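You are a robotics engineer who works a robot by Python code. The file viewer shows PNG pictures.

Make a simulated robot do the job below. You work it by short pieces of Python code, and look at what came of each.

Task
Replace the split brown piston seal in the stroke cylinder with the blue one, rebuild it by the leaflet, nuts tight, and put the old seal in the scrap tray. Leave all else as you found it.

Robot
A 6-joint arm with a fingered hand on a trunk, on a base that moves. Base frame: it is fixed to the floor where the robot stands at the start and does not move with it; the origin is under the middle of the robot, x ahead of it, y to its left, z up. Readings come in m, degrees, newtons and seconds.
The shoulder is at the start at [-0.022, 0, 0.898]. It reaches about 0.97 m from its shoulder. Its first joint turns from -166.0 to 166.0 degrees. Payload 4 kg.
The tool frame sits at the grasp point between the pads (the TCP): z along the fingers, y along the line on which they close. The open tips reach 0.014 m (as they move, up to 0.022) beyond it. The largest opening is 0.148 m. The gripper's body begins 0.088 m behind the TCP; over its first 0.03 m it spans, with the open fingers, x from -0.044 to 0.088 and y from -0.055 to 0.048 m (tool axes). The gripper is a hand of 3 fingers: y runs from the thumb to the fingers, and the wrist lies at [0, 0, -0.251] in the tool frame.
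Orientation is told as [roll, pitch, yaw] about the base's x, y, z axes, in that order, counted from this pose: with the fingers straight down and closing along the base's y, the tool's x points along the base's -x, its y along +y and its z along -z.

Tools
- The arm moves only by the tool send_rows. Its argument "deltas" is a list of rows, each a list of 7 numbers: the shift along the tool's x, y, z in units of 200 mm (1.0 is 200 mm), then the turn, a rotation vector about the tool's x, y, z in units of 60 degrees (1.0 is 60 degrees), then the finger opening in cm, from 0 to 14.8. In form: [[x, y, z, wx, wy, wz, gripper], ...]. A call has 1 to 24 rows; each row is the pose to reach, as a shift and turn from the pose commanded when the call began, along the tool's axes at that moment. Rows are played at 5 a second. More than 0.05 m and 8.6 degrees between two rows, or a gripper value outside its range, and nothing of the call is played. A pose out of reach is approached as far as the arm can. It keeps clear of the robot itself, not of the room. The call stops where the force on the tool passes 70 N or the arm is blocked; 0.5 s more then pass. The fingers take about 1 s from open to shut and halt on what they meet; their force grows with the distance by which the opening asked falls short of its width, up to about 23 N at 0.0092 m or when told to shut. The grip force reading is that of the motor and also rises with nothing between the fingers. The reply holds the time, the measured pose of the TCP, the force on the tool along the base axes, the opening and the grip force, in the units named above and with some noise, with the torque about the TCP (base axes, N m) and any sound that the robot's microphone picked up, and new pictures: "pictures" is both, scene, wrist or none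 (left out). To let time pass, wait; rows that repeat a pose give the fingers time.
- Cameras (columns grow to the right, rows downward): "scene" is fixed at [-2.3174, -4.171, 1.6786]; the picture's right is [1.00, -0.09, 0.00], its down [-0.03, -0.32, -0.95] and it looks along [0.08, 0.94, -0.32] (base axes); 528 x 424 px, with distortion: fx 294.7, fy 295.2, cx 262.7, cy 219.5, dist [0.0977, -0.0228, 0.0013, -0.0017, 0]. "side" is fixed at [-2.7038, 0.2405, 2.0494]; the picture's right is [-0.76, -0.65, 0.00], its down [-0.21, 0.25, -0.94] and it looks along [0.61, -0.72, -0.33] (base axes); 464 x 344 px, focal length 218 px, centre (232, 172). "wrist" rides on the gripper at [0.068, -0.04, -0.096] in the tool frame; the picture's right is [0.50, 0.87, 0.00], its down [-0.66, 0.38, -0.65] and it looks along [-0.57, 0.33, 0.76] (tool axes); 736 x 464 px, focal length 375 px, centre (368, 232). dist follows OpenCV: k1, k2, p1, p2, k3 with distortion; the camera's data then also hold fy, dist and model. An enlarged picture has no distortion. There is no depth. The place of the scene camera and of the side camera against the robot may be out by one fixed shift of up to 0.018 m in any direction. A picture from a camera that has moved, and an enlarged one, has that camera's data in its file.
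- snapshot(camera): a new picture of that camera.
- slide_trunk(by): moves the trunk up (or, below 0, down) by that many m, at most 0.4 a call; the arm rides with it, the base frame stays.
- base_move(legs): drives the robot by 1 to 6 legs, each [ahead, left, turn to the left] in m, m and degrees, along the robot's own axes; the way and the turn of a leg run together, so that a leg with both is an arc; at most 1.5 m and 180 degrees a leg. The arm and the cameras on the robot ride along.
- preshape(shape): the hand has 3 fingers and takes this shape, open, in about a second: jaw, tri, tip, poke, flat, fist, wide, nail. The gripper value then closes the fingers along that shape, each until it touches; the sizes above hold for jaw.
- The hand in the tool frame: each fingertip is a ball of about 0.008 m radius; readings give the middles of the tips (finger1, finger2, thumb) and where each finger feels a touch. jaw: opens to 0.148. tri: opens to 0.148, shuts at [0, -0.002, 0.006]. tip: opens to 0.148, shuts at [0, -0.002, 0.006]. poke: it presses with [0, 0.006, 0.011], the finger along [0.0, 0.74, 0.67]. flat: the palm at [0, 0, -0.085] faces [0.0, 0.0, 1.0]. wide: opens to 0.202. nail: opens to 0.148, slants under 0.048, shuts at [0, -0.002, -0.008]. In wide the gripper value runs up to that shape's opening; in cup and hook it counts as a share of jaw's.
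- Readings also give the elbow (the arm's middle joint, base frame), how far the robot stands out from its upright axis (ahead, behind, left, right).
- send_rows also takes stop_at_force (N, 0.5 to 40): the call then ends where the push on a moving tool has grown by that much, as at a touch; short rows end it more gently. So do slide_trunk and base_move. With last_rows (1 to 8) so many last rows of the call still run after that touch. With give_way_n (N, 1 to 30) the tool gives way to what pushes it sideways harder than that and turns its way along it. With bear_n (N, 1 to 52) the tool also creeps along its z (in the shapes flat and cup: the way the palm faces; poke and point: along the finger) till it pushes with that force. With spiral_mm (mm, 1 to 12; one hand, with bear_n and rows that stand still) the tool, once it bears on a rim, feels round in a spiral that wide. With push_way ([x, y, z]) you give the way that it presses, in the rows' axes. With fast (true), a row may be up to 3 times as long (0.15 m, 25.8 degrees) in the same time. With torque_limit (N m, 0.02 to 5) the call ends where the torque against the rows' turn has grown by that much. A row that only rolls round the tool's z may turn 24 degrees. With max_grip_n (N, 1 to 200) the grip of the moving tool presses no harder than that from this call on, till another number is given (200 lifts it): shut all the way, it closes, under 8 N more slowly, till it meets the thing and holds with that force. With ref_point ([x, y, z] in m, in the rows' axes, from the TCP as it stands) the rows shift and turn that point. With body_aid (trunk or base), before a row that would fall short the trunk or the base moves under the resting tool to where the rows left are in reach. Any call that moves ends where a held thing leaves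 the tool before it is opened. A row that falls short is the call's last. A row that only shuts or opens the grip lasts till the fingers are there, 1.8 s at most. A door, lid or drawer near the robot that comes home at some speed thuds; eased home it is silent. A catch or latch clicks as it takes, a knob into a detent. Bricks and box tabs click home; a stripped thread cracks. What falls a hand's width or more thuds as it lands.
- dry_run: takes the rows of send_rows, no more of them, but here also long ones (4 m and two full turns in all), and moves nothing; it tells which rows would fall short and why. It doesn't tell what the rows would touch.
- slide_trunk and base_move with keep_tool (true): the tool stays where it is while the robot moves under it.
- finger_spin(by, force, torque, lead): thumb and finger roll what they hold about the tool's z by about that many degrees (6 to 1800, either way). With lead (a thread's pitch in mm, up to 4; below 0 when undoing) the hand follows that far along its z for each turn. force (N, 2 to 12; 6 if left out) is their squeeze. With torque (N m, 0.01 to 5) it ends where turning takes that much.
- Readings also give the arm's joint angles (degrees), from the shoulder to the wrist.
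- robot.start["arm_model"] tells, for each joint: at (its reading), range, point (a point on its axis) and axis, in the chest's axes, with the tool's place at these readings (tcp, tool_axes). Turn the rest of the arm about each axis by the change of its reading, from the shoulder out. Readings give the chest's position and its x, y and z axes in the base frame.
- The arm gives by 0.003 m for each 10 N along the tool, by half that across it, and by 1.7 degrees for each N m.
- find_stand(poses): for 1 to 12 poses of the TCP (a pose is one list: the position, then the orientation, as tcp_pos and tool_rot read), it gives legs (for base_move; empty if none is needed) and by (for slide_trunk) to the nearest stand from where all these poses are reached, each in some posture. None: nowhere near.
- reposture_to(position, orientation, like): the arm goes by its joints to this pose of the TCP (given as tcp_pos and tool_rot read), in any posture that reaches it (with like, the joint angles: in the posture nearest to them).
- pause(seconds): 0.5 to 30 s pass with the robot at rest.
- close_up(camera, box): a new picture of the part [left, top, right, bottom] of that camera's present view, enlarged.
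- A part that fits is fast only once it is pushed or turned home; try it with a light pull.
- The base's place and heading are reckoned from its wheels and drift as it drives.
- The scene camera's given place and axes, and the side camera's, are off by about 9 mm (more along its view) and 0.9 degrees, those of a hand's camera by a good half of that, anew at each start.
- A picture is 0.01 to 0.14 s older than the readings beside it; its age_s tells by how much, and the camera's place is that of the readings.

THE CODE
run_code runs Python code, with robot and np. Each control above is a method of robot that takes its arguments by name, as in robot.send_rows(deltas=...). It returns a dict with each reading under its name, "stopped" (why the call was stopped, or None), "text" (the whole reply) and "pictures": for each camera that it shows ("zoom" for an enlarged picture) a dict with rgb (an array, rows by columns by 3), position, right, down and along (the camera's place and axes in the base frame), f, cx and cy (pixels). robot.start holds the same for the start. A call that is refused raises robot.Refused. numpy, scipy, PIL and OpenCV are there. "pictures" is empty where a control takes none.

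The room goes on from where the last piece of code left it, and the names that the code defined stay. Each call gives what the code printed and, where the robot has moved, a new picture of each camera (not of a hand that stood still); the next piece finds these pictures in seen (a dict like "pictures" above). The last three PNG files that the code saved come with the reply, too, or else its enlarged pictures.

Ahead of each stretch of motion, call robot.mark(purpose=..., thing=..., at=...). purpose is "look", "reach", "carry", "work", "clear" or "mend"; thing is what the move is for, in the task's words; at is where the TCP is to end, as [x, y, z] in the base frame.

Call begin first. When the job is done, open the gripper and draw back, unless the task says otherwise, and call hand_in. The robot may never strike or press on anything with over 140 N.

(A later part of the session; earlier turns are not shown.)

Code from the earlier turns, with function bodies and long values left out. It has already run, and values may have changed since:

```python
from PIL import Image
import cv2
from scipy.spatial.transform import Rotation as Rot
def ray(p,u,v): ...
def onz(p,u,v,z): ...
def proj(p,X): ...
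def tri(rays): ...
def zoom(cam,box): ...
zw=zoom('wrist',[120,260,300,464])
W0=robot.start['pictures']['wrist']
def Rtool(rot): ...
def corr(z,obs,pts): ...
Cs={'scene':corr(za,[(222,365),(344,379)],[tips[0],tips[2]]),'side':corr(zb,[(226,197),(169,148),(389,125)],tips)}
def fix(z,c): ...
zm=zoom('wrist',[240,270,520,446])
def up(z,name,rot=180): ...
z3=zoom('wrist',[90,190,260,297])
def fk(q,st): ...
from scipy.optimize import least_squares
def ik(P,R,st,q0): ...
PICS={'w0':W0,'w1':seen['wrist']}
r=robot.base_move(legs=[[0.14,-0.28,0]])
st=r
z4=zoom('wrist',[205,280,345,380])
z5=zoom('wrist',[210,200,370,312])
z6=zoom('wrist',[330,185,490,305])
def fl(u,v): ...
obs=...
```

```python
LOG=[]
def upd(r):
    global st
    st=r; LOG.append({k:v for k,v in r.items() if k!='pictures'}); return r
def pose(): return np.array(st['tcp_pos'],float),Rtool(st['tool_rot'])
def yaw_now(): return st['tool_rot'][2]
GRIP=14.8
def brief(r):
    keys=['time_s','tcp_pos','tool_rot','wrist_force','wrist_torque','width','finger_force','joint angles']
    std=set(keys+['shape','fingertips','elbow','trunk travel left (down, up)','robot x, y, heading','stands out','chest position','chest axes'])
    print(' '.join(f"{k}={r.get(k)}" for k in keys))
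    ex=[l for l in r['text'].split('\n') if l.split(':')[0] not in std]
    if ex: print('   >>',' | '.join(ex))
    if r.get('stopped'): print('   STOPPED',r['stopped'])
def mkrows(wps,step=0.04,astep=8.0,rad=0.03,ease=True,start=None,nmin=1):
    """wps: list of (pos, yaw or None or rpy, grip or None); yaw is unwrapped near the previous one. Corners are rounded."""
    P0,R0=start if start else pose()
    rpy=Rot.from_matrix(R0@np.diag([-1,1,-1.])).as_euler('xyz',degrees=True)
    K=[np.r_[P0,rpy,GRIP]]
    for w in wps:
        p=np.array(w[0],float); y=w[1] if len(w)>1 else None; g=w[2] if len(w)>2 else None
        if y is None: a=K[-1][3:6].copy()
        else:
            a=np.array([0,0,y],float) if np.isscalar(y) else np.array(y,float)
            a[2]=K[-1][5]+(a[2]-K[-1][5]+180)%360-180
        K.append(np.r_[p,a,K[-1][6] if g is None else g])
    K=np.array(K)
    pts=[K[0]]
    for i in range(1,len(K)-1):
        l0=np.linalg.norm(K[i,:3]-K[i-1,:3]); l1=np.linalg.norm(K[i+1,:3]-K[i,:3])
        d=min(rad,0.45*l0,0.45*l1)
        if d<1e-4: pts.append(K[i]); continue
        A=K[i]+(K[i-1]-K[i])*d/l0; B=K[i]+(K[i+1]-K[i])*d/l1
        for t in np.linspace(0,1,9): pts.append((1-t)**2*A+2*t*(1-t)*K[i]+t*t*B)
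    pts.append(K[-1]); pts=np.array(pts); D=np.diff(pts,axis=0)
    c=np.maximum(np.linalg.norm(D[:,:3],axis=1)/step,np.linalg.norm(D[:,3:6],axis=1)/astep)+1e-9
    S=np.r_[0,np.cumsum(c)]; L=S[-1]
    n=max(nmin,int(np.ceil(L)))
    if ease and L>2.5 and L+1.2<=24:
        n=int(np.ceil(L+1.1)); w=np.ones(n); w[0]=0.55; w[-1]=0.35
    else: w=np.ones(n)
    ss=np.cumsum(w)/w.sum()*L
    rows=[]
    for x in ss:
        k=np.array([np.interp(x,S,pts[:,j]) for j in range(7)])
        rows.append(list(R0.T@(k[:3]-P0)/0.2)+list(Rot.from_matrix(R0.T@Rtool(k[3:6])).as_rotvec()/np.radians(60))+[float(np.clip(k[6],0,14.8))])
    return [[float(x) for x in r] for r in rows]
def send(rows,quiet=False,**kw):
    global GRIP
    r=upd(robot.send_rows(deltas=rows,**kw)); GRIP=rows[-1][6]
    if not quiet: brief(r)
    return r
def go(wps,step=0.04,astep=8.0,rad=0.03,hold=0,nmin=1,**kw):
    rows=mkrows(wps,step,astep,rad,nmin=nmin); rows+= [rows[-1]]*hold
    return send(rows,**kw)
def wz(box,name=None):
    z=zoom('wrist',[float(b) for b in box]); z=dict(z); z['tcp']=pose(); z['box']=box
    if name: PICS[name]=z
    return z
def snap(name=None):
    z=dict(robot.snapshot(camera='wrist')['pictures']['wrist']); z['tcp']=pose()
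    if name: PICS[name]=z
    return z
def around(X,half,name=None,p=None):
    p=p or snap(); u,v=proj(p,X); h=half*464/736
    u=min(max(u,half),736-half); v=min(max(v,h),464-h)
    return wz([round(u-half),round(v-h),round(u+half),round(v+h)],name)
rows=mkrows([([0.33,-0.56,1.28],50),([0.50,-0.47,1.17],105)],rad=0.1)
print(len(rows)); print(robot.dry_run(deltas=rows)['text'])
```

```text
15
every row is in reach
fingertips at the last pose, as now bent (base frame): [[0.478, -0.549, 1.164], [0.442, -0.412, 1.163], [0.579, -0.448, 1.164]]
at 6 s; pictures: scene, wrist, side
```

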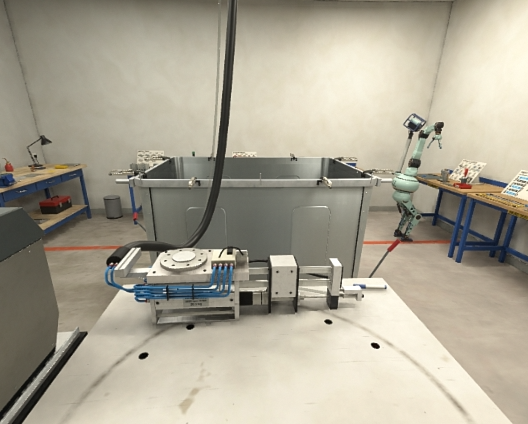

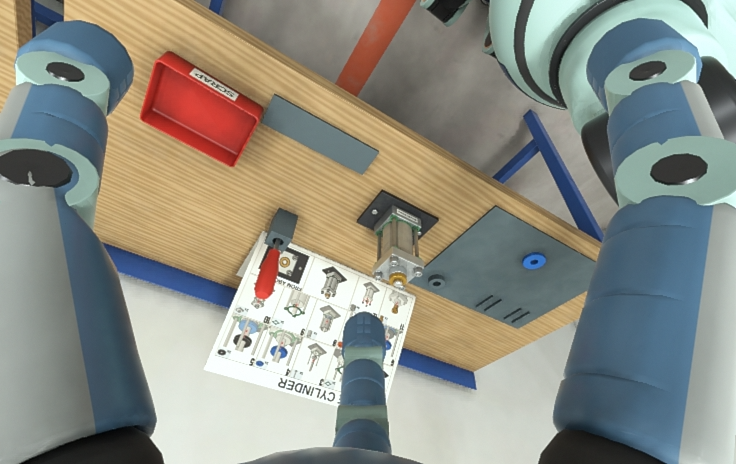

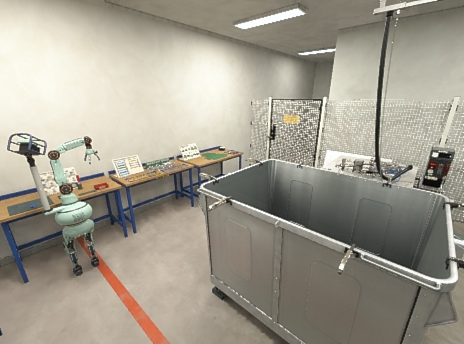

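```python
R0_=Rtool(robot.start['tool_rot']); P0_=np.array(robot.start['tcp_pos'])
CAMP=R0_.T@(W0['position']-P0_); CAMR=R0_.T@np.stack([W0['right'],W0['down'],W0['along']],1)
print(CAMP,CAMR)
def camat(P,yaw):
    R=Rtool([0,0,yaw]); A=R@CAMR
    return dict(position=np.array(P)+R@CAMP,right=A[:,0],down=A[:,1],along=A[:,2],f=374.8,cx=368,cy=232)
cyl=np.array([0.5135,-0.3325,1.005]); drv=np.array([0.638,-0.5346,1.054])
for P,y in [([0.5,-0.44,1.15],100),([0.52,-0.42,1.14],105),([0.50,-0.42,1.14],100),([0.638,-0.535,1.11],180),([0.638,-0.535,1.11],150)]:
    c=camat(P,y); print(P,y,proj(c,cyl),proj(c,cyl-[0,0,0.14]),proj(c,drv))
robot.mark(purpose='reach',thing='nut driver',at=[0.638,-0.535,1.02])
r=go([([0.33,-0.55,1.27],50),([0.52,-0.43,1.14],105)],rad=0.1)
p=snap('w3'); z=around(cyl-[0,0,0.005],75,'c3',p)
```

```text
[ 0.0698 -0.0391 -0.0962] [[ 0.4983 -0.6567 -0.5662]
 [ 0.867   0.3778  0.325 ]
 [ 0.0005 -0.6528  0.7575]]
[0.5, -0.44, 1.15] 100 [262.022  177.7605] [290.9677 104.5261] [ 181.8762 -524.2337]
[0.52, -0.42, 1.14] 105 [287.8517 176.7394] [310.4748 101.3995] [ 352.078  -595.6775]
[0.5, -0.42, 1.14] 100 [273.0943 166.9762] [300.2508  93.3514] [ 202.2587 -726.9895]
[0.638, -0.535, 1.11] 180 [-58.9132 114.6829] [84.7455 45.5109] [365.412  144.8158]
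[0.638, -0.535, 1.11] 150 [102.1259 263.1521] [174.0728 167.4069] [365.295 145.223]
time_s=10.0 tcp_pos=[0.5201, -0.429, 1.1395] tool_rot=[-0.1, 0.1, 105.2] wrist_force=[0.7, 0.2, 0.2] wrist_torque=[-0.01, 0.0, 0.0] width=0.1478 finger_force=0.1 joint angles=[22.5, 1.2, 0.0, 99.0, 3.5, 71.7, 141.6]
   >> joints allow a turn about the tool's z of: [30.0, -310.0]
at 10 s; pictures: scene, wrist, side, 041_zoom.png
```

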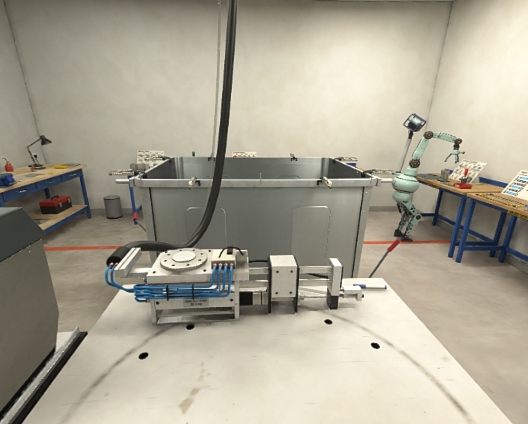

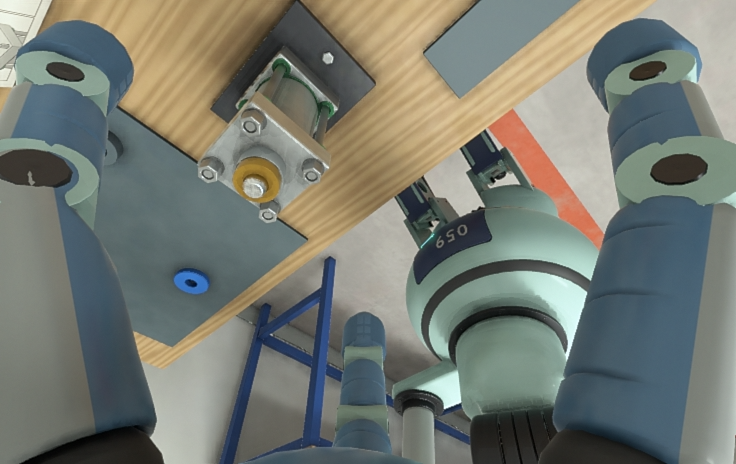

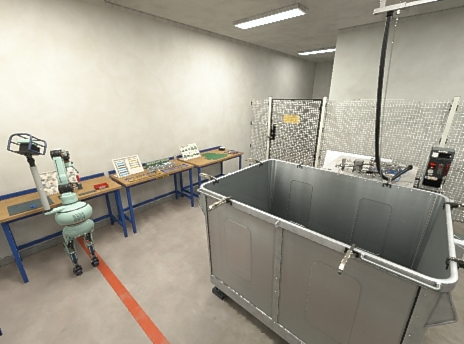

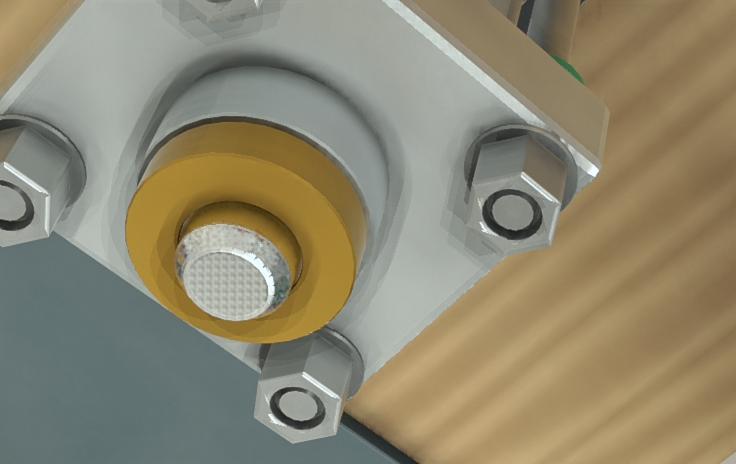

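```python
a=wz([160,100,360,226],'c3'); b=wz([200,0,480,176],'d3'); c=wz([130,215,330,341],'e3')
for k in('w0','w1','w2','w3'): print(k,PICS[k]['position'])
```

```text
w0 [-0.0342 -0.3479  1.2292]
w1 [-0.069 -0.348  1.429]
w2 [ 0.0701 -0.6296  1.4311]
w3 [ 0.5768 -0.4852  1.2356]
at 10 s; pictures: 043_zoom.png, 044_zoom.png, 045_zoom.png
```

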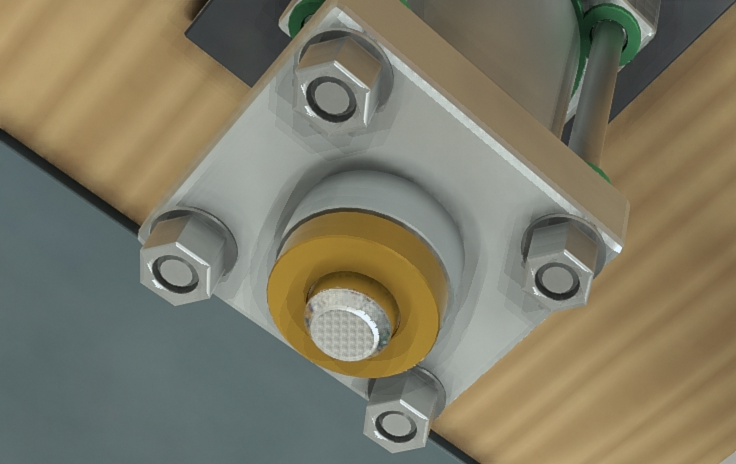

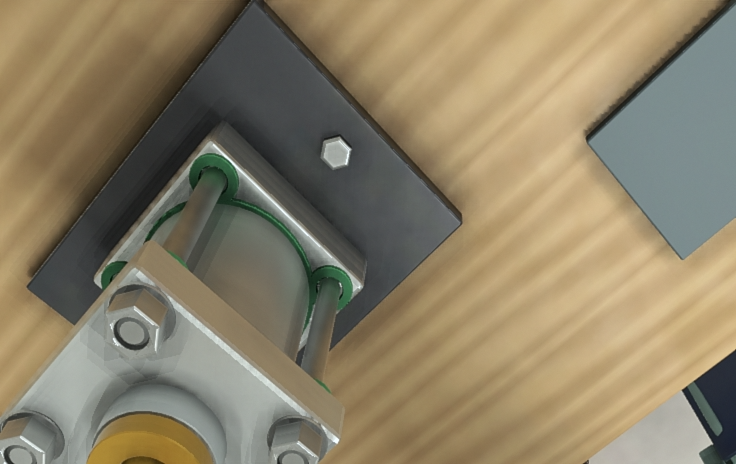

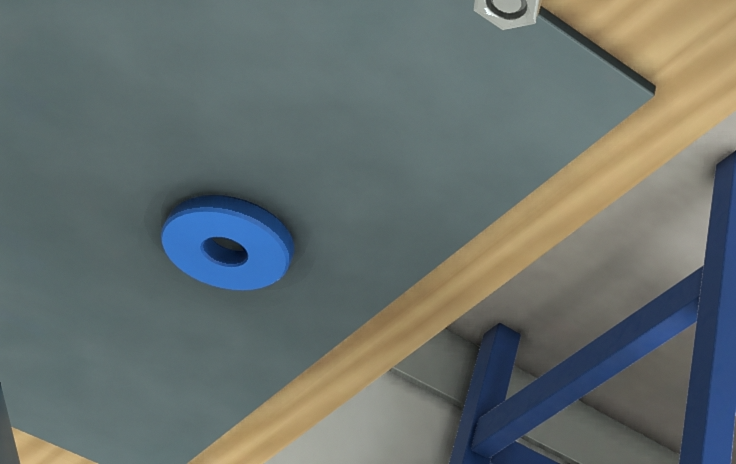

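```python
OBS=[]   # (name, pic, (u,v), epoch, sigma_px)
def add(pic,ep,sig=1.5,**pts):
    for k,uv in pts.items(): OBS.append((k,pic,uv,ep,sig))
add(zw,0,2,rodtop=(259,355),nFL=(327,313),nBL=(307,350),boltR=(268,98),boltL=(428,148),plFR=(269,41),plFL=(475,111),ring=(541,269),plBR=(236,124),plBL=(428,181))
add(zm,0,2,blue=(412,215),matFR=(218,55),matBR=(39,275))
add(z3,0,2,rodtop=fl(170,110),nFR=fl(197,205),nFL=fl(75,160),nBR=fl(232,137),nBL=fl(114,92),boltR=fl(177,415),hole=fl(606,289),stBL=fl(559,246),stFL=fl(546,306),plBR=fl(231,369))
add(z6,1,2,rodtop=(322,386),nFR=(307,301),nFL=(401,342),nBR=(245,359),nBL=(338,399),boltR=(232,105),plFR=(260,22),plFL=(479,135),plBR=(162,146),ring=(472,382),matFR=(699,79))
add(z5,1,2,hole=(318,172),stBL=(344,212),stFL=(376,165),drvtop=(252,394))
add(PICS['w2'],1,1,blue=(534.3,262),stripFL=(378.5,151),stripBL=(363,174))
add(PICS['c3'],1,1.5,nBR=(331,99),nFR=(557,279),nBL=(175,272),nFL=(396,425),rodtop=(343,334))
add(PICS['d3'],1,1.5,boltR=(336,153),plFR=(461,223),plBL=(27,287),stripBL=(588,143),stripFL=(682,259))
add(PICS['e3'],1,1.5,blue=(225,251),matFR=(655,95))
HE=np.zeros(6)
def cal(p,he=None):
    he=HE if he is None else he
    A=np.stack([p['right'],p['down'],p['along']],1); q=dict(p)
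    q['position']=p['position']+A@he[:3]; B=A@Rot.from_rotvec(he[3:]).as_matrix()
    q['right'],q['down'],q['along']=B.T
    return q
def ba(verbose=True,pn=0.0004,rn=0.001):
    global HE,PT
    names=sorted({o[0] for o in OBS}); names=[n for n in names if len({tuple(np.round(o[1]['position'],2)) for o in OBS if o[0]==n})>1]
    ob=[o for o in OBS if o[0] in names]
    views=sorted({tuple(np.round(o[1]['position'],2)) for o in ob})
    X0=np.array([tri([ray(cal(o[1]),*o[2]) for o in ob if o[0]==n])[0] for n in names])
    nv=len(views)
    def res(x):
        he=x[:6]; sh=x[6:9]; V=x[9:9+6*nv].reshape(nv,6); X=x[9+6*nv:].reshape(-1,3); out=[]
        for n,p,uv,ep,sg in ob:
            Y=X[names.index(n)]
            if ep==0: Y=Rot.from_rotvec([0,0,sh[2]]).apply(Y)+[sh[0],sh[1],0]
            out.append((proj(cal(p,he+V[views.index(tuple(np.round(p['position'],2)))]),Y)-uv)/sg)
        return np.r_[np.concatenate(out),he[:3]/0.004,he[3:]/0.008,sh/[0.008,0.008,0.01],(V/np.r_[[pn]*3,[rn]*3]).ravel()]
    o=least_squares(res,np.r_[HE,0,0,0,np.zeros(6*nv),X0.ravel()],x_scale=0.001)
    HE=o.x[:6]; PT=dict(zip(names,o.x[9+6*nv:].reshape(-1,3)))
    cov=np.linalg.inv(o.jac.T@o.jac); sd=np.sqrt(np.diag(cov))
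    print('HE',HE,'sd',sd[:6],'shift',o.x[6:9],'rms',np.sqrt(np.mean(o.fun**2)))
    if verbose:
        for i,n in enumerate(names): print(n,PT[n],sd[9+6*nv+3*i:12+6*nv+3*i])
    e=o.fun[:2*len(ob)].reshape(-1,2)
    for k,oo in enumerate(ob):
        if np.linalg.norm(e[k])>2.5: print('  bad',oo[0],oo[2],e[k])
    print('view corr',np.abs(o.x[9:9+6*nv].reshape(nv,6)).max(0))
ba()
print(onz(cal(z5),252,394,1.05),onz(cal(z5),252,394,1.06))
```

```text
HE [ 0.002   0.003   0.0026 -0.0076 -0.0015 -0.0005] sd [0.0022 0.0032 0.0032 0.0028 0.0046 0.0051] shift [ 0.0021 -0.001  -0.0029] rms 0.4532953093312336
blue [ 0.4579 -0.0012  0.8693] [0.0028 0.003  0.005 ]
boltR [ 0.5227 -0.3809  0.8685] [0.0015 0.0017 0.0049]
hole [ 0.6509 -0.5286  0.9246] [0.0042 0.0026 0.0054]
matFR [ 0.3853 -0.1819  0.8589] [0.0018 0.0016 0.0049]
nBL [ 0.5504 -0.2997  1.0066] [0.0018 0.002  0.0045]
nBR [ 0.5492 -0.3515  1.0059] [0.0017 0.0019 0.0046]
nFL [ 0.4978 -0.2986  1.0061] [0.0016 0.0017 0.0045]
nFR [ 0.4968 -0.3504  1.0054] [0.0015 0.0016 0.0045]
plBL [ 0.5744 -0.2567  0.8631] [0.0019 0.0024 0.0051]
plBR [ 0.5723 -0.3955  0.8639] [0.0031 0.0021 0.0052]
plFL [ 0.4759 -0.254   0.8606] [0.003  0.0023 0.0056]
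plFR [ 0.4722 -0.3937  0.8608] [0.0014 0.0015 0.0049]
ring [ 0.6373 -0.137   0.8745] [0.0049 0.0039 0.0059]
rodtop [ 0.5237 -0.325   1.0256] [0.0017 0.0018 0.0044]
stBL [ 0.6731 -0.5069  0.9232] [0.0043 0.0027 0.0054]
stFL [ 0.6319 -0.5066  0.9205] [0.0039 0.0025 0.0053]
stripBL [ 0.4594 -0.4451  0.8573] [0.0015 0.0015 0.0053]
stripFL [ 0.4006 -0.4443  0.8571] [0.0015 0.0013 0.0051]
view corr [0.0001 0.0001 0.0001 0.0002 0.0005 0.0003]
[ 0.6566 -0.5278  1.05  ] [ 0.6413 -0.5304  1.06  ]
at 10 s; pictures: none, as the robot has not moved
```

```python
cyl=np.array([0.5235,-0.325,1.006]); drv=np.array([0.651,-0.5286,1.054])
for y in (130,140,150,160): 
    c=cal(camat([0.651,-0.5286,1.10],y)); print(y,proj(c,cyl),proj(c,cyl-[0,0,0.14]),proj(c,drv))
r=go([([0.62,-0.505,1.125],130,14),([0.651,-0.5286,1.10],140,13)],rad=0.05)
p=snap('w4'); a=around(cyl,60,'c4',cal(p)); b=around(drv-[0,0,0.04],130,'d4',cal(p))
```

```text
130 [191.8015 319.8177] [235.8524 216.4318] [361.9723 144.9417]
140 [142.3832 298.4669] [201.322  195.8633] [361.9723 144.9417]
150 [ 90.4043 269.7971] [167.012  169.2048] [361.9723 144.9417]
160 [ 35.2193 231.9334] [133.2746 135.5929] [361.9723 144.9417]
time_s=11.6 tcp_pos=[0.6509, -0.5292, 1.0985] tool_rot=[-0.1, -0.2, 139.8] wrist_force=[-0.3, 0.0, 0.3] wrist_torque=[-0.02, 0.06, 0.01] width=0.1232 finger_force=0.1 joint angles=[26.8, 28.2, 0.0, 64.8, 4.1, 79.3, 103.1]
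   >> joints allow a turn about the tool's z of: [70.0, -270.0]
at 12 s; pictures: scene, wrist, side, 048_zoom.png, 049_zoom.png
```

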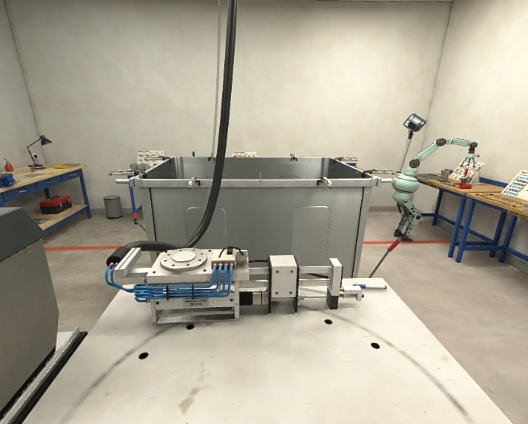

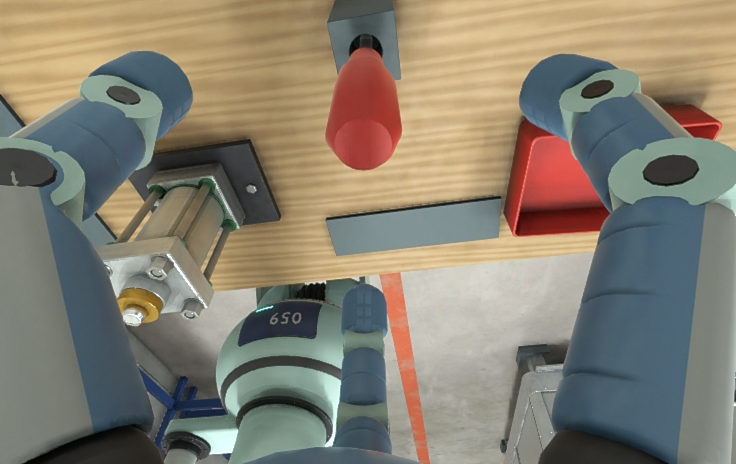

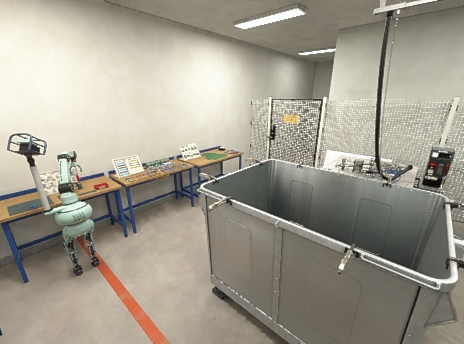

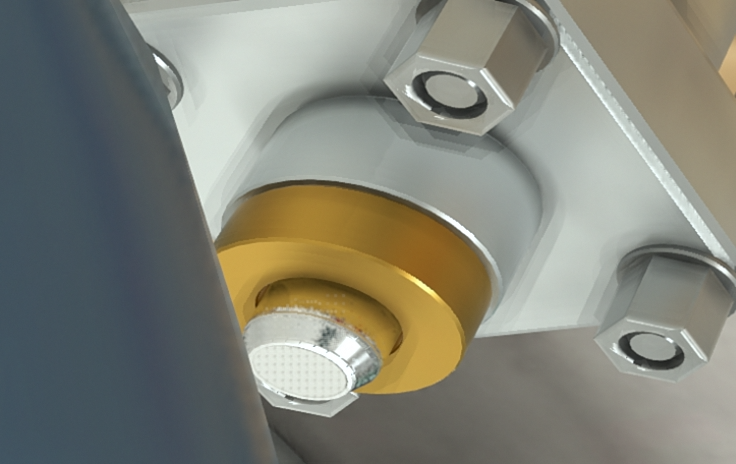

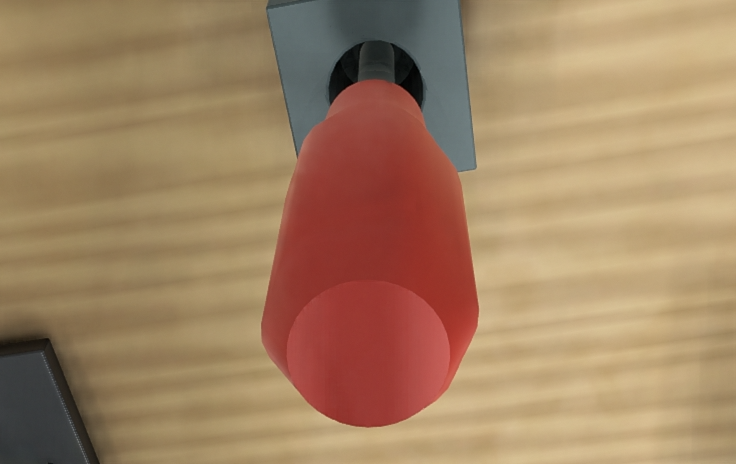

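```python
a=wz([120,130,300,244],'e4'); b=wz([310,160,530,299],'f4'); c=wz([500,90,736,239],'g4')
```

```text
at 12 s; pictures: 051_zoom.png, 052_zoom.png, 053_zoom.png
```

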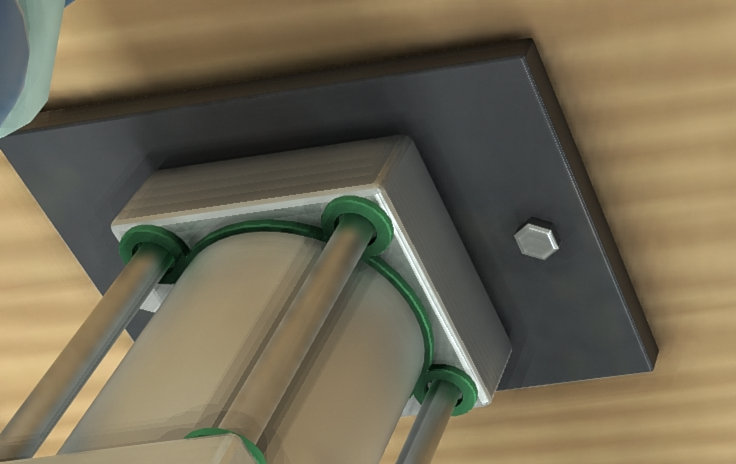

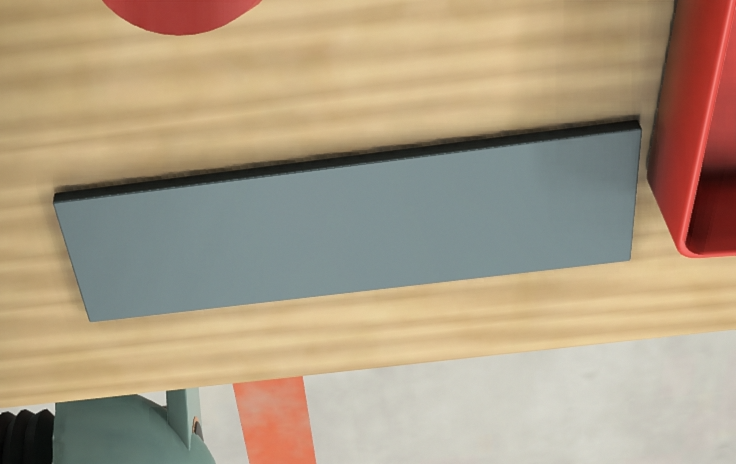

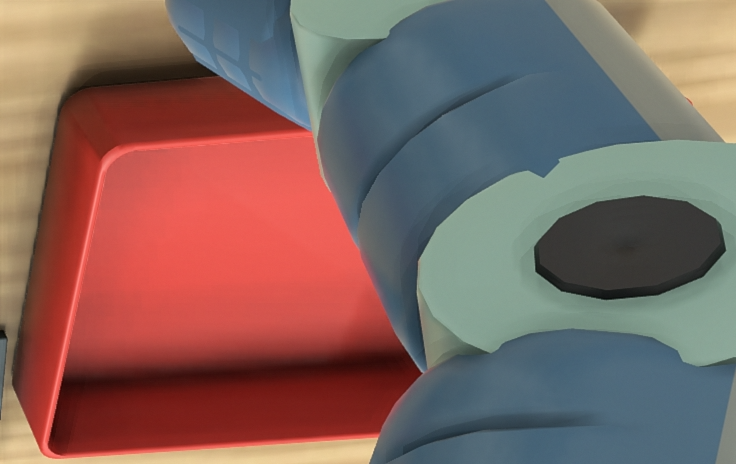

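```python
add(PICS['c4'],1,2,nBR=(448,97),nFR=(651,350),rodtop=(300,373))
add(PICS['d4'],1,1.5,drvtop=(368.5,353),stFR=(476,168),stBL=(267,8))
add(z5,1,2,stFR=(294,130))
add(PICS['e4'],1,1.5,boltR=(535,242),plBR=(522,57),plFR=(653,371))
add(PICS['f4'],1,1.5,stripBL=(54,202),stripFL=(90,321),stripBR=(641,128),stripFR=(630,260))
add(PICS['w2'],1,1,stripFR=(274.5,95))
ba()
d4=cal(PICS['d4'])
zt_=PT['drvtop'][2]
print('top dia',np.linalg.norm(onz(d4,287,353,zt_)-onz(d4,450,353,zt_)))
# handle profile from silhouettes
c=PT['drvtop']
def prof(p,c,uv):
    o,d=ray(p,*uv); t=((c[:2]-o[:2])@d[:2])/(d[:2]@d[:2]); X=o+t*d
    return round(X[2],4),round(float(np.linalg.norm(X[:2]-c[:2])),4)
z5c=cal(z5)
for uv in[(220,362),(294,390),(250,268),(321,285),(278,217),(327,222),(297,200),(318,205)]: print(prof(z5c,c,uv))
```

```text
HE [ 0.0037  0.0039  0.0033 -0.0072 -0.0053  0.0029] sd [0.0012 0.0028 0.003  0.0021 0.0022 0.0024] shift [-0.0012 -0.0007 -0.0018] rms 0.4752631261267506
blue [ 0.4593 -0.0052  0.8724] [0.0014 0.0019 0.0044]
boltR [ 0.5223 -0.3821  0.8708] [0.0008 0.0007 0.0042]
drvtop [ 0.6489 -0.5301  1.0558] [0.0012 0.001  0.0041]
hole [ 0.6486 -0.5301  0.9274] [0.0033 0.0012 0.0048]
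matFR [ 0.3864 -0.1839  0.8619] [0.001  0.0011 0.0043]
nBL [ 0.5496 -0.302   1.009 ] [0.0009 0.0009 0.0041]
nBR [ 0.5482 -0.3534  1.0088] [0.0008 0.0007 0.0041]
nFL [ 0.4974 -0.3005  1.0084] [0.0008 0.0008 0.0041]
nFR [ 0.4963 -0.3521  1.0083] [0.0008 0.0007 0.0041]
plBL [ 0.5736 -0.2593  0.8664] [0.001  0.0013 0.0045]
plBR [ 0.5712 -0.3977  0.8668] [0.0008 0.0008 0.0042]
plFL [ 0.476  -0.2562  0.8637] [0.0026 0.0018 0.005 ]
plFR [ 0.4713 -0.3948  0.8645] [0.0008 0.0007 0.0043]
ring [ 0.6368 -0.1409  0.8777] [0.0042 0.0029 0.0054]
rodtop [ 0.5229 -0.327   1.0278] [0.0008 0.0007 0.0041]
stBL [ 0.6705 -0.5088  0.9262] [0.001  0.001  0.0043]
stFL [ 0.6298 -0.5082  0.9234] [0.0031 0.0011 0.0048]
stFR [ 0.6267 -0.5508  0.9269] [0.0011 0.001  0.0043]
stripBL [ 0.4585 -0.4454  0.8596] [0.001  0.0007 0.0044]
stripFL [ 0.4004 -0.4443  0.8605] [0.0011 0.0007 0.0044]
stripFR [ 0.3967 -0.643   0.8618] [0.0015 0.001  0.0043]
view corr [0.0001 0.0002 0.0002 0.0006 0.0006 0.0003]
top dia 0.023833904136031127
(np.float64(1.044), 0.0167)
(np.float64(1.0488), 0.0163)
(np.float64(0.9919), 0.0168)
(np.float64(0.9911), 0.0155)
(np.float64(0.9592), 0.0117)
(np.float64(0.9544), 0.0104)
(np.float64(0.9462), 0.0057)
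(np.float64(0.9457), 0.0043)
at 12 s; pictures: none, as the robot has not moved
```

```python
DRV=np.array([0.6489,-0.5301])
r=go([([*DRV,1.06],140,7.5),([*DRV,1.012],140,5.0)],step=0.03,hold=1)
p=snap('w5')
r=send([[0,0,0,0,0,0,2.0]]*2)
print(r['fingertips'])
```

```text
time_s=13.4 tcp_pos=[0.6472, -0.5327, 1.0137] tool_rot=[0.3, 0.2, 140.2] wrist_force=[0.9, -0.8, 0.3] wrist_torque=[0.0, -0.03, 0.02] width=0.0558 finger_force=0.0 joint angles=[26.3, 30.8, 0.0, 74.9, 3.8, 66.4, 102.4]
   >> joints allow a turn about the tool's z of: [70.0, -270.0]
time_s=14.9 tcp_pos=[0.6473, -0.5328, 1.0135] tool_rot=[0.3, 0.2, 140.2] wrist_force=[-0.5, -0.8, 0.0] wrist_torque=[0.0, -0.03, -0.02] width=0.0277 finger_force=19.9 joint angles=[26.3, 30.8, 0.0, 74.9, 3.8, 66.4, 102.4]
   >> mean force: [0.03, -0.09, -0.08] | touch: [[0.0107, 0.0068, 0.005], [-0.0128, 0.0072, 0.005], [-0.0006, -0.0176, 0.0051]] | joints allow a turn about the tool's z of: [70.0, -270.0]
[[0.0158, 0.0089, 0.0052], [-0.0171, 0.0086, 0.0048], [0.0003, -0.022, 0.0048]]
at 15 s; pictures: scene, wrist, side
```

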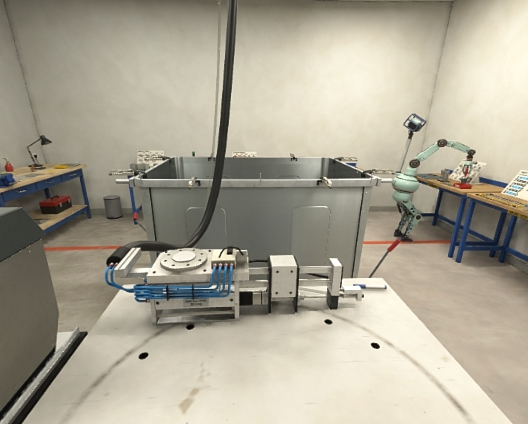

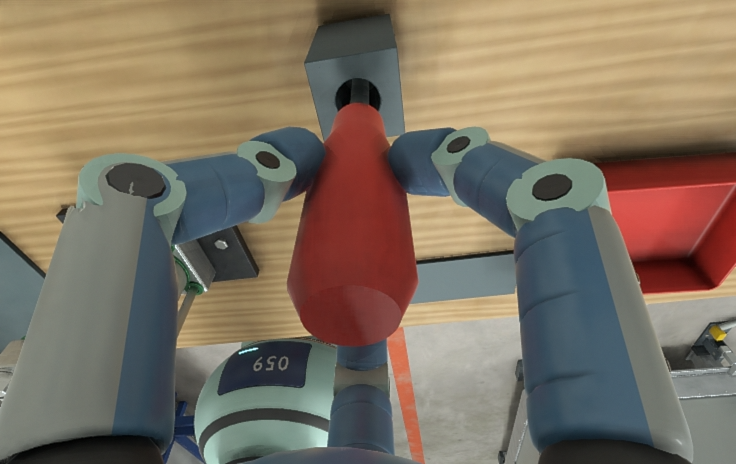

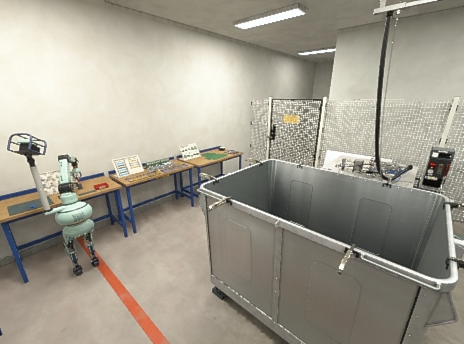

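```python
def tcp_from(p):
    A=np.stack([p['right'],p['down'],p['along']],1); R=A@CAMR.T
    return p['position']-R@CAMP, Rot.from_matrix(R@np.diag([-1,1,-1.])).as_euler('xyz',degrees=True)
for k in('w2','w3','c3','d3','w4','c4','e4','g4','w5'): print(k,*tcp_from(PICS[k]))
for i in range(3):
    r=robot.snapshot(camera='wrist'); print(*tcp_from(r['pictures']['wrist']), r.get('tcp_pos'))
print(r['text'])
for l in LOG: print(l['tcp_pos'],l['tool_rot'],l['chest position'],l['robot x, y, heading'])
```

```text
w2 [ 0.1476 -0.5905  1.341 ] [-0.1971 -4.8432  0.2768]
w3 [ 0.5205 -0.4283  1.1395] [  0.0697  -0.0109 105.3203]
c3 [ 0.5205 -0.4283  1.1395] [  0.0697  -0.0109 105.3203]
d3 [ 0.5205 -0.4283  1.1395] [  0.0697  -0.0109 105.3203]
w4 [ 0.649  -0.5284  1.1003] [ -0.0609  -0.2092 139.8542]
c4 [ 0.649  -0.5284  1.1003] [ -0.0661  -0.195  139.8468]
e4 [ 0.649  -0.5283  1.1003] [ -0.0683  -0.1342 139.8014]
g4 [ 0.649  -0.5283  1.1003] [ -0.0683  -0.1342 139.8014]
w5 [ 0.6469 -0.5301  1.0138] [  0.4331   0.0587 140.3673]
[ 0.6469 -0.5301  1.0135] [  0.4357   0.0556 140.3644] None
[ 0.6469 -0.5301  1.0135] [  0.4357   0.0556 140.3644] None
[ 0.6469 -0.5301  1.0135] [  0.4357   0.0556 140.3644] None
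taken
[0.5201, -0.429, 1.1395] [-0.1, 0.1, 105.2] [0.0767, -0.2799, 1.1038] [0.1382, -0.2801, 0.3]
[0.6509, -0.5292, 1.0985] [-0.1, -0.2, 139.8] [0.0767, -0.2798, 1.1038] [0.1382, -0.2801, 0.3]
[0.6472, -0.5327, 1.0137] [0.3, 0.2, 140.2] [0.0769, -0.2799, 1.1038] [0.1382, -0.2801, 0.3]
[0.6473, -0.5328, 1.0135] [0.3, 0.2, 140.2] [0.0769, -0.2799, 1.1038] [0.1382, -0.2801, 0.3]
at 15 s; pictures: none, as the robot has not moved
```

```python
CMD=[np.array([0.648,-0.5315,1.0138]),Rtool([0.2,0.15,140.2])]
def rpy(R): return Rot.from_matrix(R@np.diag([-1,1,-1.])).as_euler('xyz',degrees=True)
def meas(): return np.array(st['tcp_pos'],float),Rtool(st['tool_rot'])
def pose(): return CMD[0].copy(),CMD[1].copy()
def resync():
    CMD[0],CMD[1]=meas()
def send(rows,quiet=False,**kw):
    global GRIP
    r=upd(robot.send_rows(deltas=rows,**kw)); GRIP=rows[-1][6]
    if r.get('stopped') or 'bear_n' in kw or 'give_way_n' in kw: resync()
    else:
        l=np.array(rows[-1]); CMD[0]=CMD[0]+CMD[1]@l[:3]*0.2; CMD[1]=CMD[1]@Rot.from_rotvec(l[3:6]*np.radians(60)).as_matrix()
    LOG[-1]['cmd']=(CMD[0].copy(),rpy(CMD[1]))
    if not quiet:
        brief(r); print('   cmd',CMD[0],rpy(CMD[1]).round(2),'meas-cmd mm',((meas()[0]-CMD[0])*1000).round(1))
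    return r
CAMP=np.array([0.068,-0.04,-0.096])
snap('w6'); wz([300,0,420,140],'d6')
robot.mark(purpose='carry',thing='nut driver',at=[0.548,-0.3534,1.19])
r=go([([0.648,-0.5315,1.12],140),([0.61,-0.465,1.195],140),([0.5482,-0.3534,1.195],140)],step=0.035,rad=0.03,hold=1)
p=snap('w7'); print(tcp_from(p)); a=around(PT['nBR']+[0,0,0.015],70,'c7',cal(p))
```

```text
time_s=17.5 tcp_pos=[0.5473, -0.3534, 1.1944] tool_rot=[0.0, 0.0, 139.8] wrist_force=[0.0, -0.7, -1.5] wrist_torque=[0.01, -0.01, -0.02] width=0.0274 finger_force=19.4 joint angles=[11.0, 0.8, 0.0, 89.7, 1.6, 80.7, 119.4]
   >> touch: [[0.011, 0.008, 0.0056], [-0.0122, 0.0069, 0.0046], [-0.0003, -0.0167, 0.0056]] | joints allow a turn about the tool's z of: [50.0, -290.0]
   cmd [ 0.5482 -0.3534  1.195 ] [  0.   0. 140.] meas-cmd mm [-0.9  0.  -0.6]
(array([ 0.5479, -0.3538,  1.1937]), array([  0.0613,   0.0719, 139.716 ]))
at 17 s; pictures: scene, wrist, side, 062_zoom.png, 065_zoom.png
```

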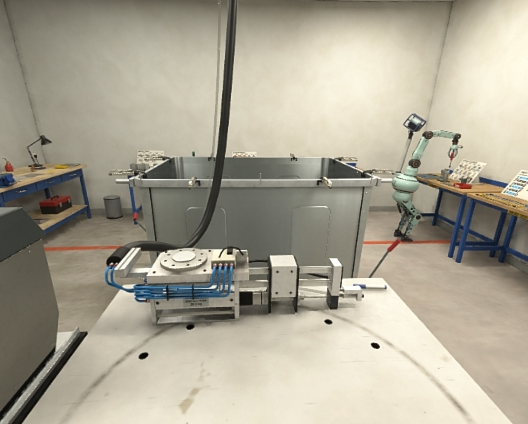

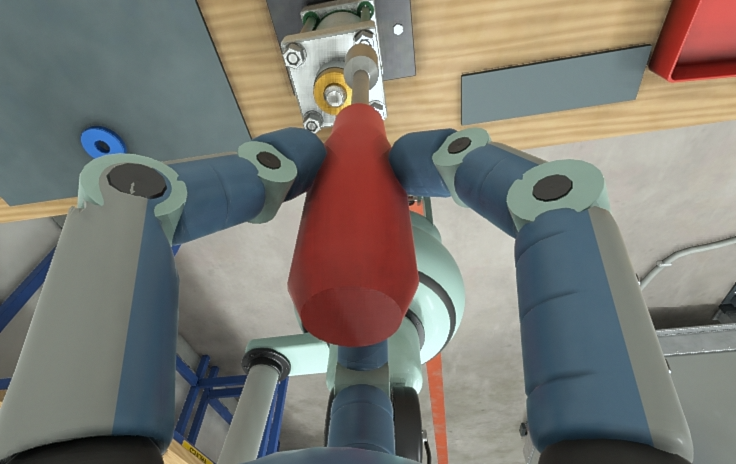

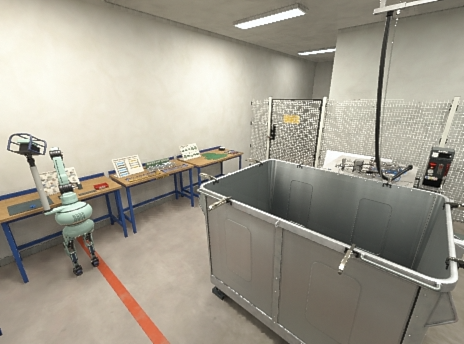

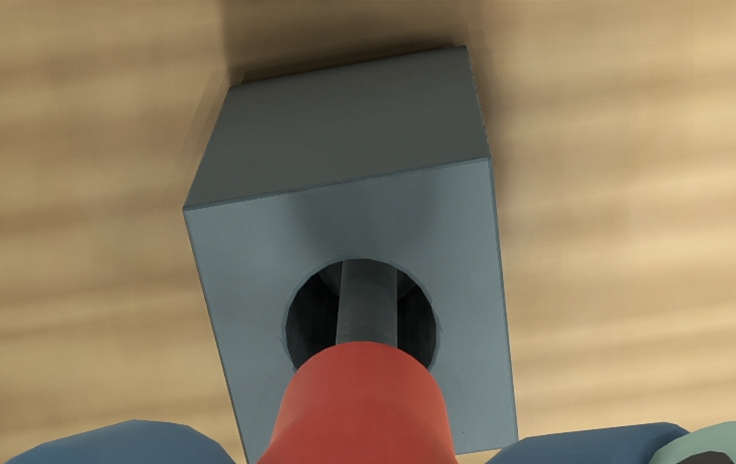

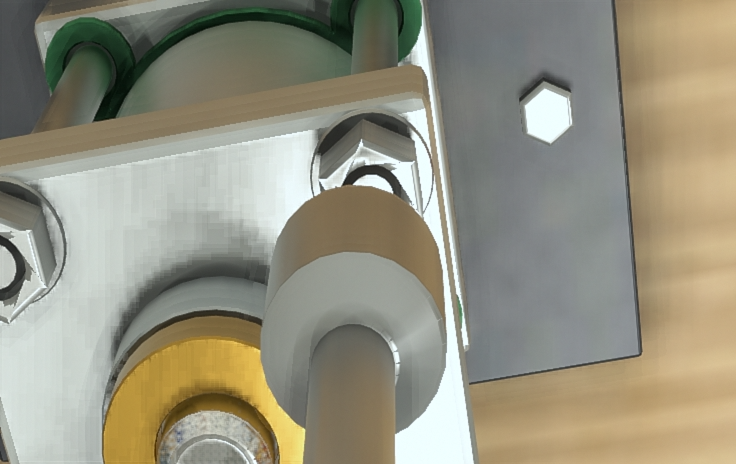

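```python
a=wz([265,10,425,140],'e7')
b=zoom('scene',[440,155,470,180]); PICS['s7']=b
c=zoom('side',[52,168,82,200]); PICS['t7']=c
```

```text
at 17 s; pictures: 067_zoom.png, 068_zoom.png, 069_zoom.png
```

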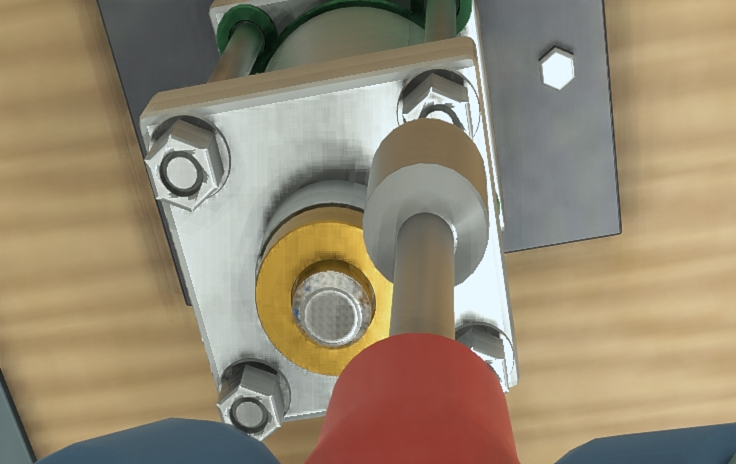

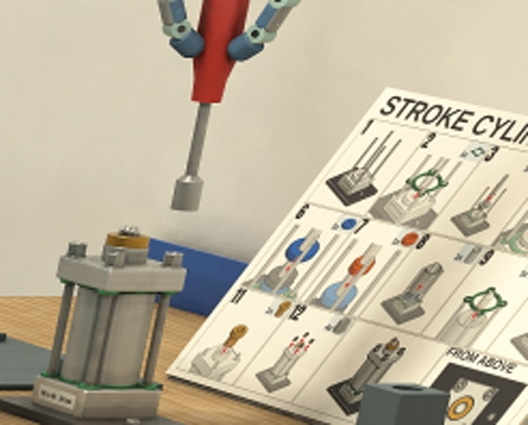

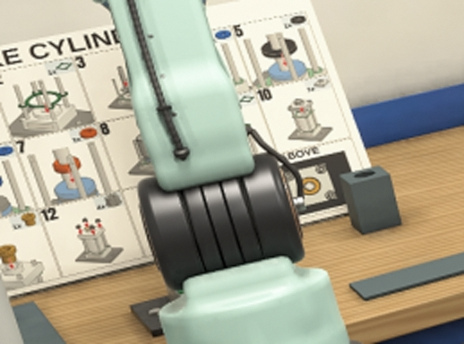

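```python
add(PICS['e7'],1,1.5,nBL=(182,172),nFL=(249,413),rodtop=(331,317),boltR=(556.5,69),plFR=(621,234))
add(PICS['d6'],1,1.5,stBL=(183,208),stBR=(490,158),stFR=(518,443))
add(z5,1,2,stBR=(261,180))
ba()
s7=PICS['s7']
def scene_fit(z,pts,obs):
    def f(x):
        q=dict(z); Rr=Rot.from_rotvec(x).as_matrix()
        for k in('right','down','along'): q[k]=Rr@z[k]
        return np.r_[(proj(q,np.array(pts))-np.array(obs)).ravel(),x/0.02]
    o=least_squares(f,np.zeros(3),x_scale=0.01); print('scene res',o.fun.round(1)); return Rot.from_rotvec(o.x).as_matrix()
Image.fromarray(s7['rgb'][160:310,40:230]).resize((1140,900),Image.BICUBIC).save('a.png')
```

```text
HE [ 0.0036  0.004   0.0037 -0.0067 -0.0047  0.003 ] sd [0.0011 0.0028 0.003  0.0019 0.0021 0.002 ] shift [-0.0012 -0.0003 -0.002 ] rms 0.4677226467369758
blue [ 0.459  -0.0055  0.872 ] [0.0013 0.0018 0.0043]
boltR [ 0.5218 -0.3818  0.8704] [0.0007 0.0007 0.0041]
drvtop [ 0.6486 -0.5299  1.0555] [0.0011 0.0009 0.0041]
hole [ 0.6484 -0.53    0.927 ] [0.0032 0.0011 0.0047]
matFR [ 0.3861 -0.1841  0.8617] [0.0009 0.001  0.0042]
nBL [ 0.5494 -0.302   1.0087] [0.0007 0.0007 0.004 ]
nBR [ 0.5479 -0.3534  1.0086] [0.0008 0.0007 0.004 ]
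nFL [ 0.4974 -0.3005  1.008 ] [0.0007 0.0007 0.004 ]
nFR [ 0.496  -0.3521  1.0081] [0.0007 0.0007 0.004 ]
plBL [ 0.5733 -0.2593  0.8661] [0.0009 0.0013 0.0044]
plBR [ 0.5709 -0.3976  0.8665] [0.0008 0.0008 0.0041]
plFL [ 0.4755 -0.2563  0.8637] [0.0026 0.0017 0.0049]
plFR [ 0.471  -0.3949  0.8644] [0.0007 0.0006 0.0041]
ring [ 0.6363 -0.1409  0.8775] [0.0041 0.0029 0.0052]
rodtop [ 0.5227 -0.327   1.0276] [0.0007 0.0007 0.004 ]
stBL [ 0.67   -0.5085  0.926 ] [0.0009 0.0009 0.0041]
stBR [ 0.669  -0.5517  0.9262] [0.001  0.0009 0.0042]
stFL [ 0.6296 -0.508   0.9229] [0.0031 0.001  0.0047]
stFR [ 0.6264 -0.5508  0.9266] [0.001  0.0008 0.0041]
stripBL [ 0.4583 -0.4454  0.8594] [0.0009 0.0007 0.0043]
stripFL [ 0.4002 -0.4443  0.8603] [0.0011 0.0007 0.0043]
stripFR [ 0.3965 -0.6429  0.8617] [0.0014 0.0009 0.0042]
view corr [0.0002 0.0001 0.0002 0.0006 0.0007 0.0003]
at 17 s; pictures: a.png
```

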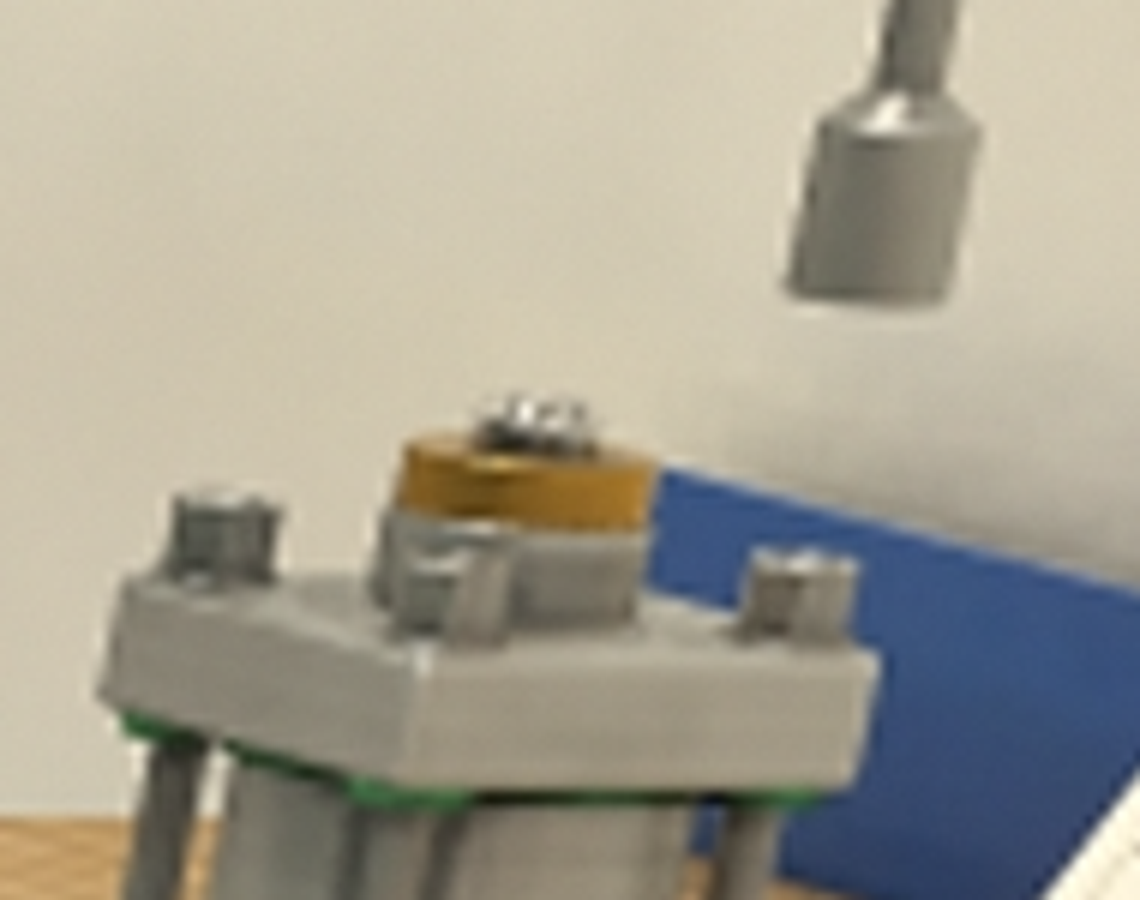

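```python
def c6(x,y,x0=40,y0=160,k=6): return (x0+(x+.5)/k-.5,y0+(y+.5)/k-.5)
Cs['scene']=scene_fit(s7,[PT[k] for k in('nFL','nFR','nBR','rodtop')],[c6(228,500),c6(457,558),c6(805,560),c6(540,402)])
c7=cal(PICS['c7'])
S,e=tri([ray(fix(s7,'scene'),*c6(865,293)),ray(c7,357,272)]); print(S,e)
def circ(c,r,n=48,R=np.eye(3),ph=0):
    a=np.linspace(0,2*np.pi,n+1)+np.radians(ph); return np.array(c)+(R@np.stack([r*np.cos(a),r*np.sin(a),0*a])).T
def overlay(p,curves,name='a.png',k=1,crop=None):
    im=np.ascontiguousarray(p['rgb']).copy()
    if k!=1: im=cv2.resize(im,None,fx=k,fy=k,interpolation=cv2.INTER_CUBIC)
    cols=[(255,0,0),(0,255,0),(0,120,255),(255,0,255),(255,255,0),(0,255,255)]
    for i,c in enumerate(curves):
        uv=(proj(p,c)+.5)*k-.5
        cv2.polylines(im,[np.round(uv*16).astype(np.int32)],False,cols[i%6],1,cv2.LINE_AA,4)
    if crop: im=im[crop[1]*k:crop[3]*k,crop[0]*k:crop[2]*k]
    Image.fromarray(im).save(name)
overlay(c7,[circ(S,0.0105),circ(S+[0,0,0.022],0.0105),circ(PT['nBR'],0.004),circ(PT['nBR']-[0,0,0.011],0.009)])
Pm,Rm=tcp_from(PICS['c7']); print('socket rel tcp(cam)',S-Pm, Rtool(Rm).T@(S-Pm))
c3=cal(PICS['c3'])
hexv={'nBR':[(334,62),(369,91),(362,125),(327,135),(294,107),(302,71)],'nFR':[(567,251),(591,277),(584,305),(550,308),(524,282),(533,253)],'nBL':[(174,242),(210,265),(211,297),(176,306),(140,282),(140,249)],'nFL':[(400,399),(429,419),(423,447),(392,453),(363,434),(368,406)]}
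HEX={}
for k,v in hexv.items():
    X=np.array([onz(c3,*uv,PT[k][2]) for uv in v]); c=X.mean(0); d=X-c
    a=np.arctan2(d[:,1],d[:,0]); HEX[k]=np.degrees(np.angle(np.exp(6j*a).mean()))/6
    print(k,c,np.linalg.norm(d,axis=1).mean(),HEX[k])
```

```text
scene res [ 0.1  0.4 -0.3  0.8 -0.2 -0.2  0.4 -1.  -0.2 -0.4 -0.3]
[ 0.5498 -0.3524  1.0463] [0.0002, 0.0002]
socket rel tcp(cam) [ 0.002   0.0014 -0.1474] [ 0.0004 -0.0025  0.1474]
nBR [ 0.5481 -0.3533  1.0086] 0.006924728918349381 -3.2180239929440897
nFR [ 0.4961 -0.3521  1.0081] 0.006932880509986834 -7.786003878346647
nBL [ 0.5493 -0.3014  1.0087] 0.007524519514486054 -0.10144837343651615
nFL [ 0.4971 -0.2995  1.008 ] 0.007523244586656999 -1.6527035486635047
at 17 s; pictures: a.png
```

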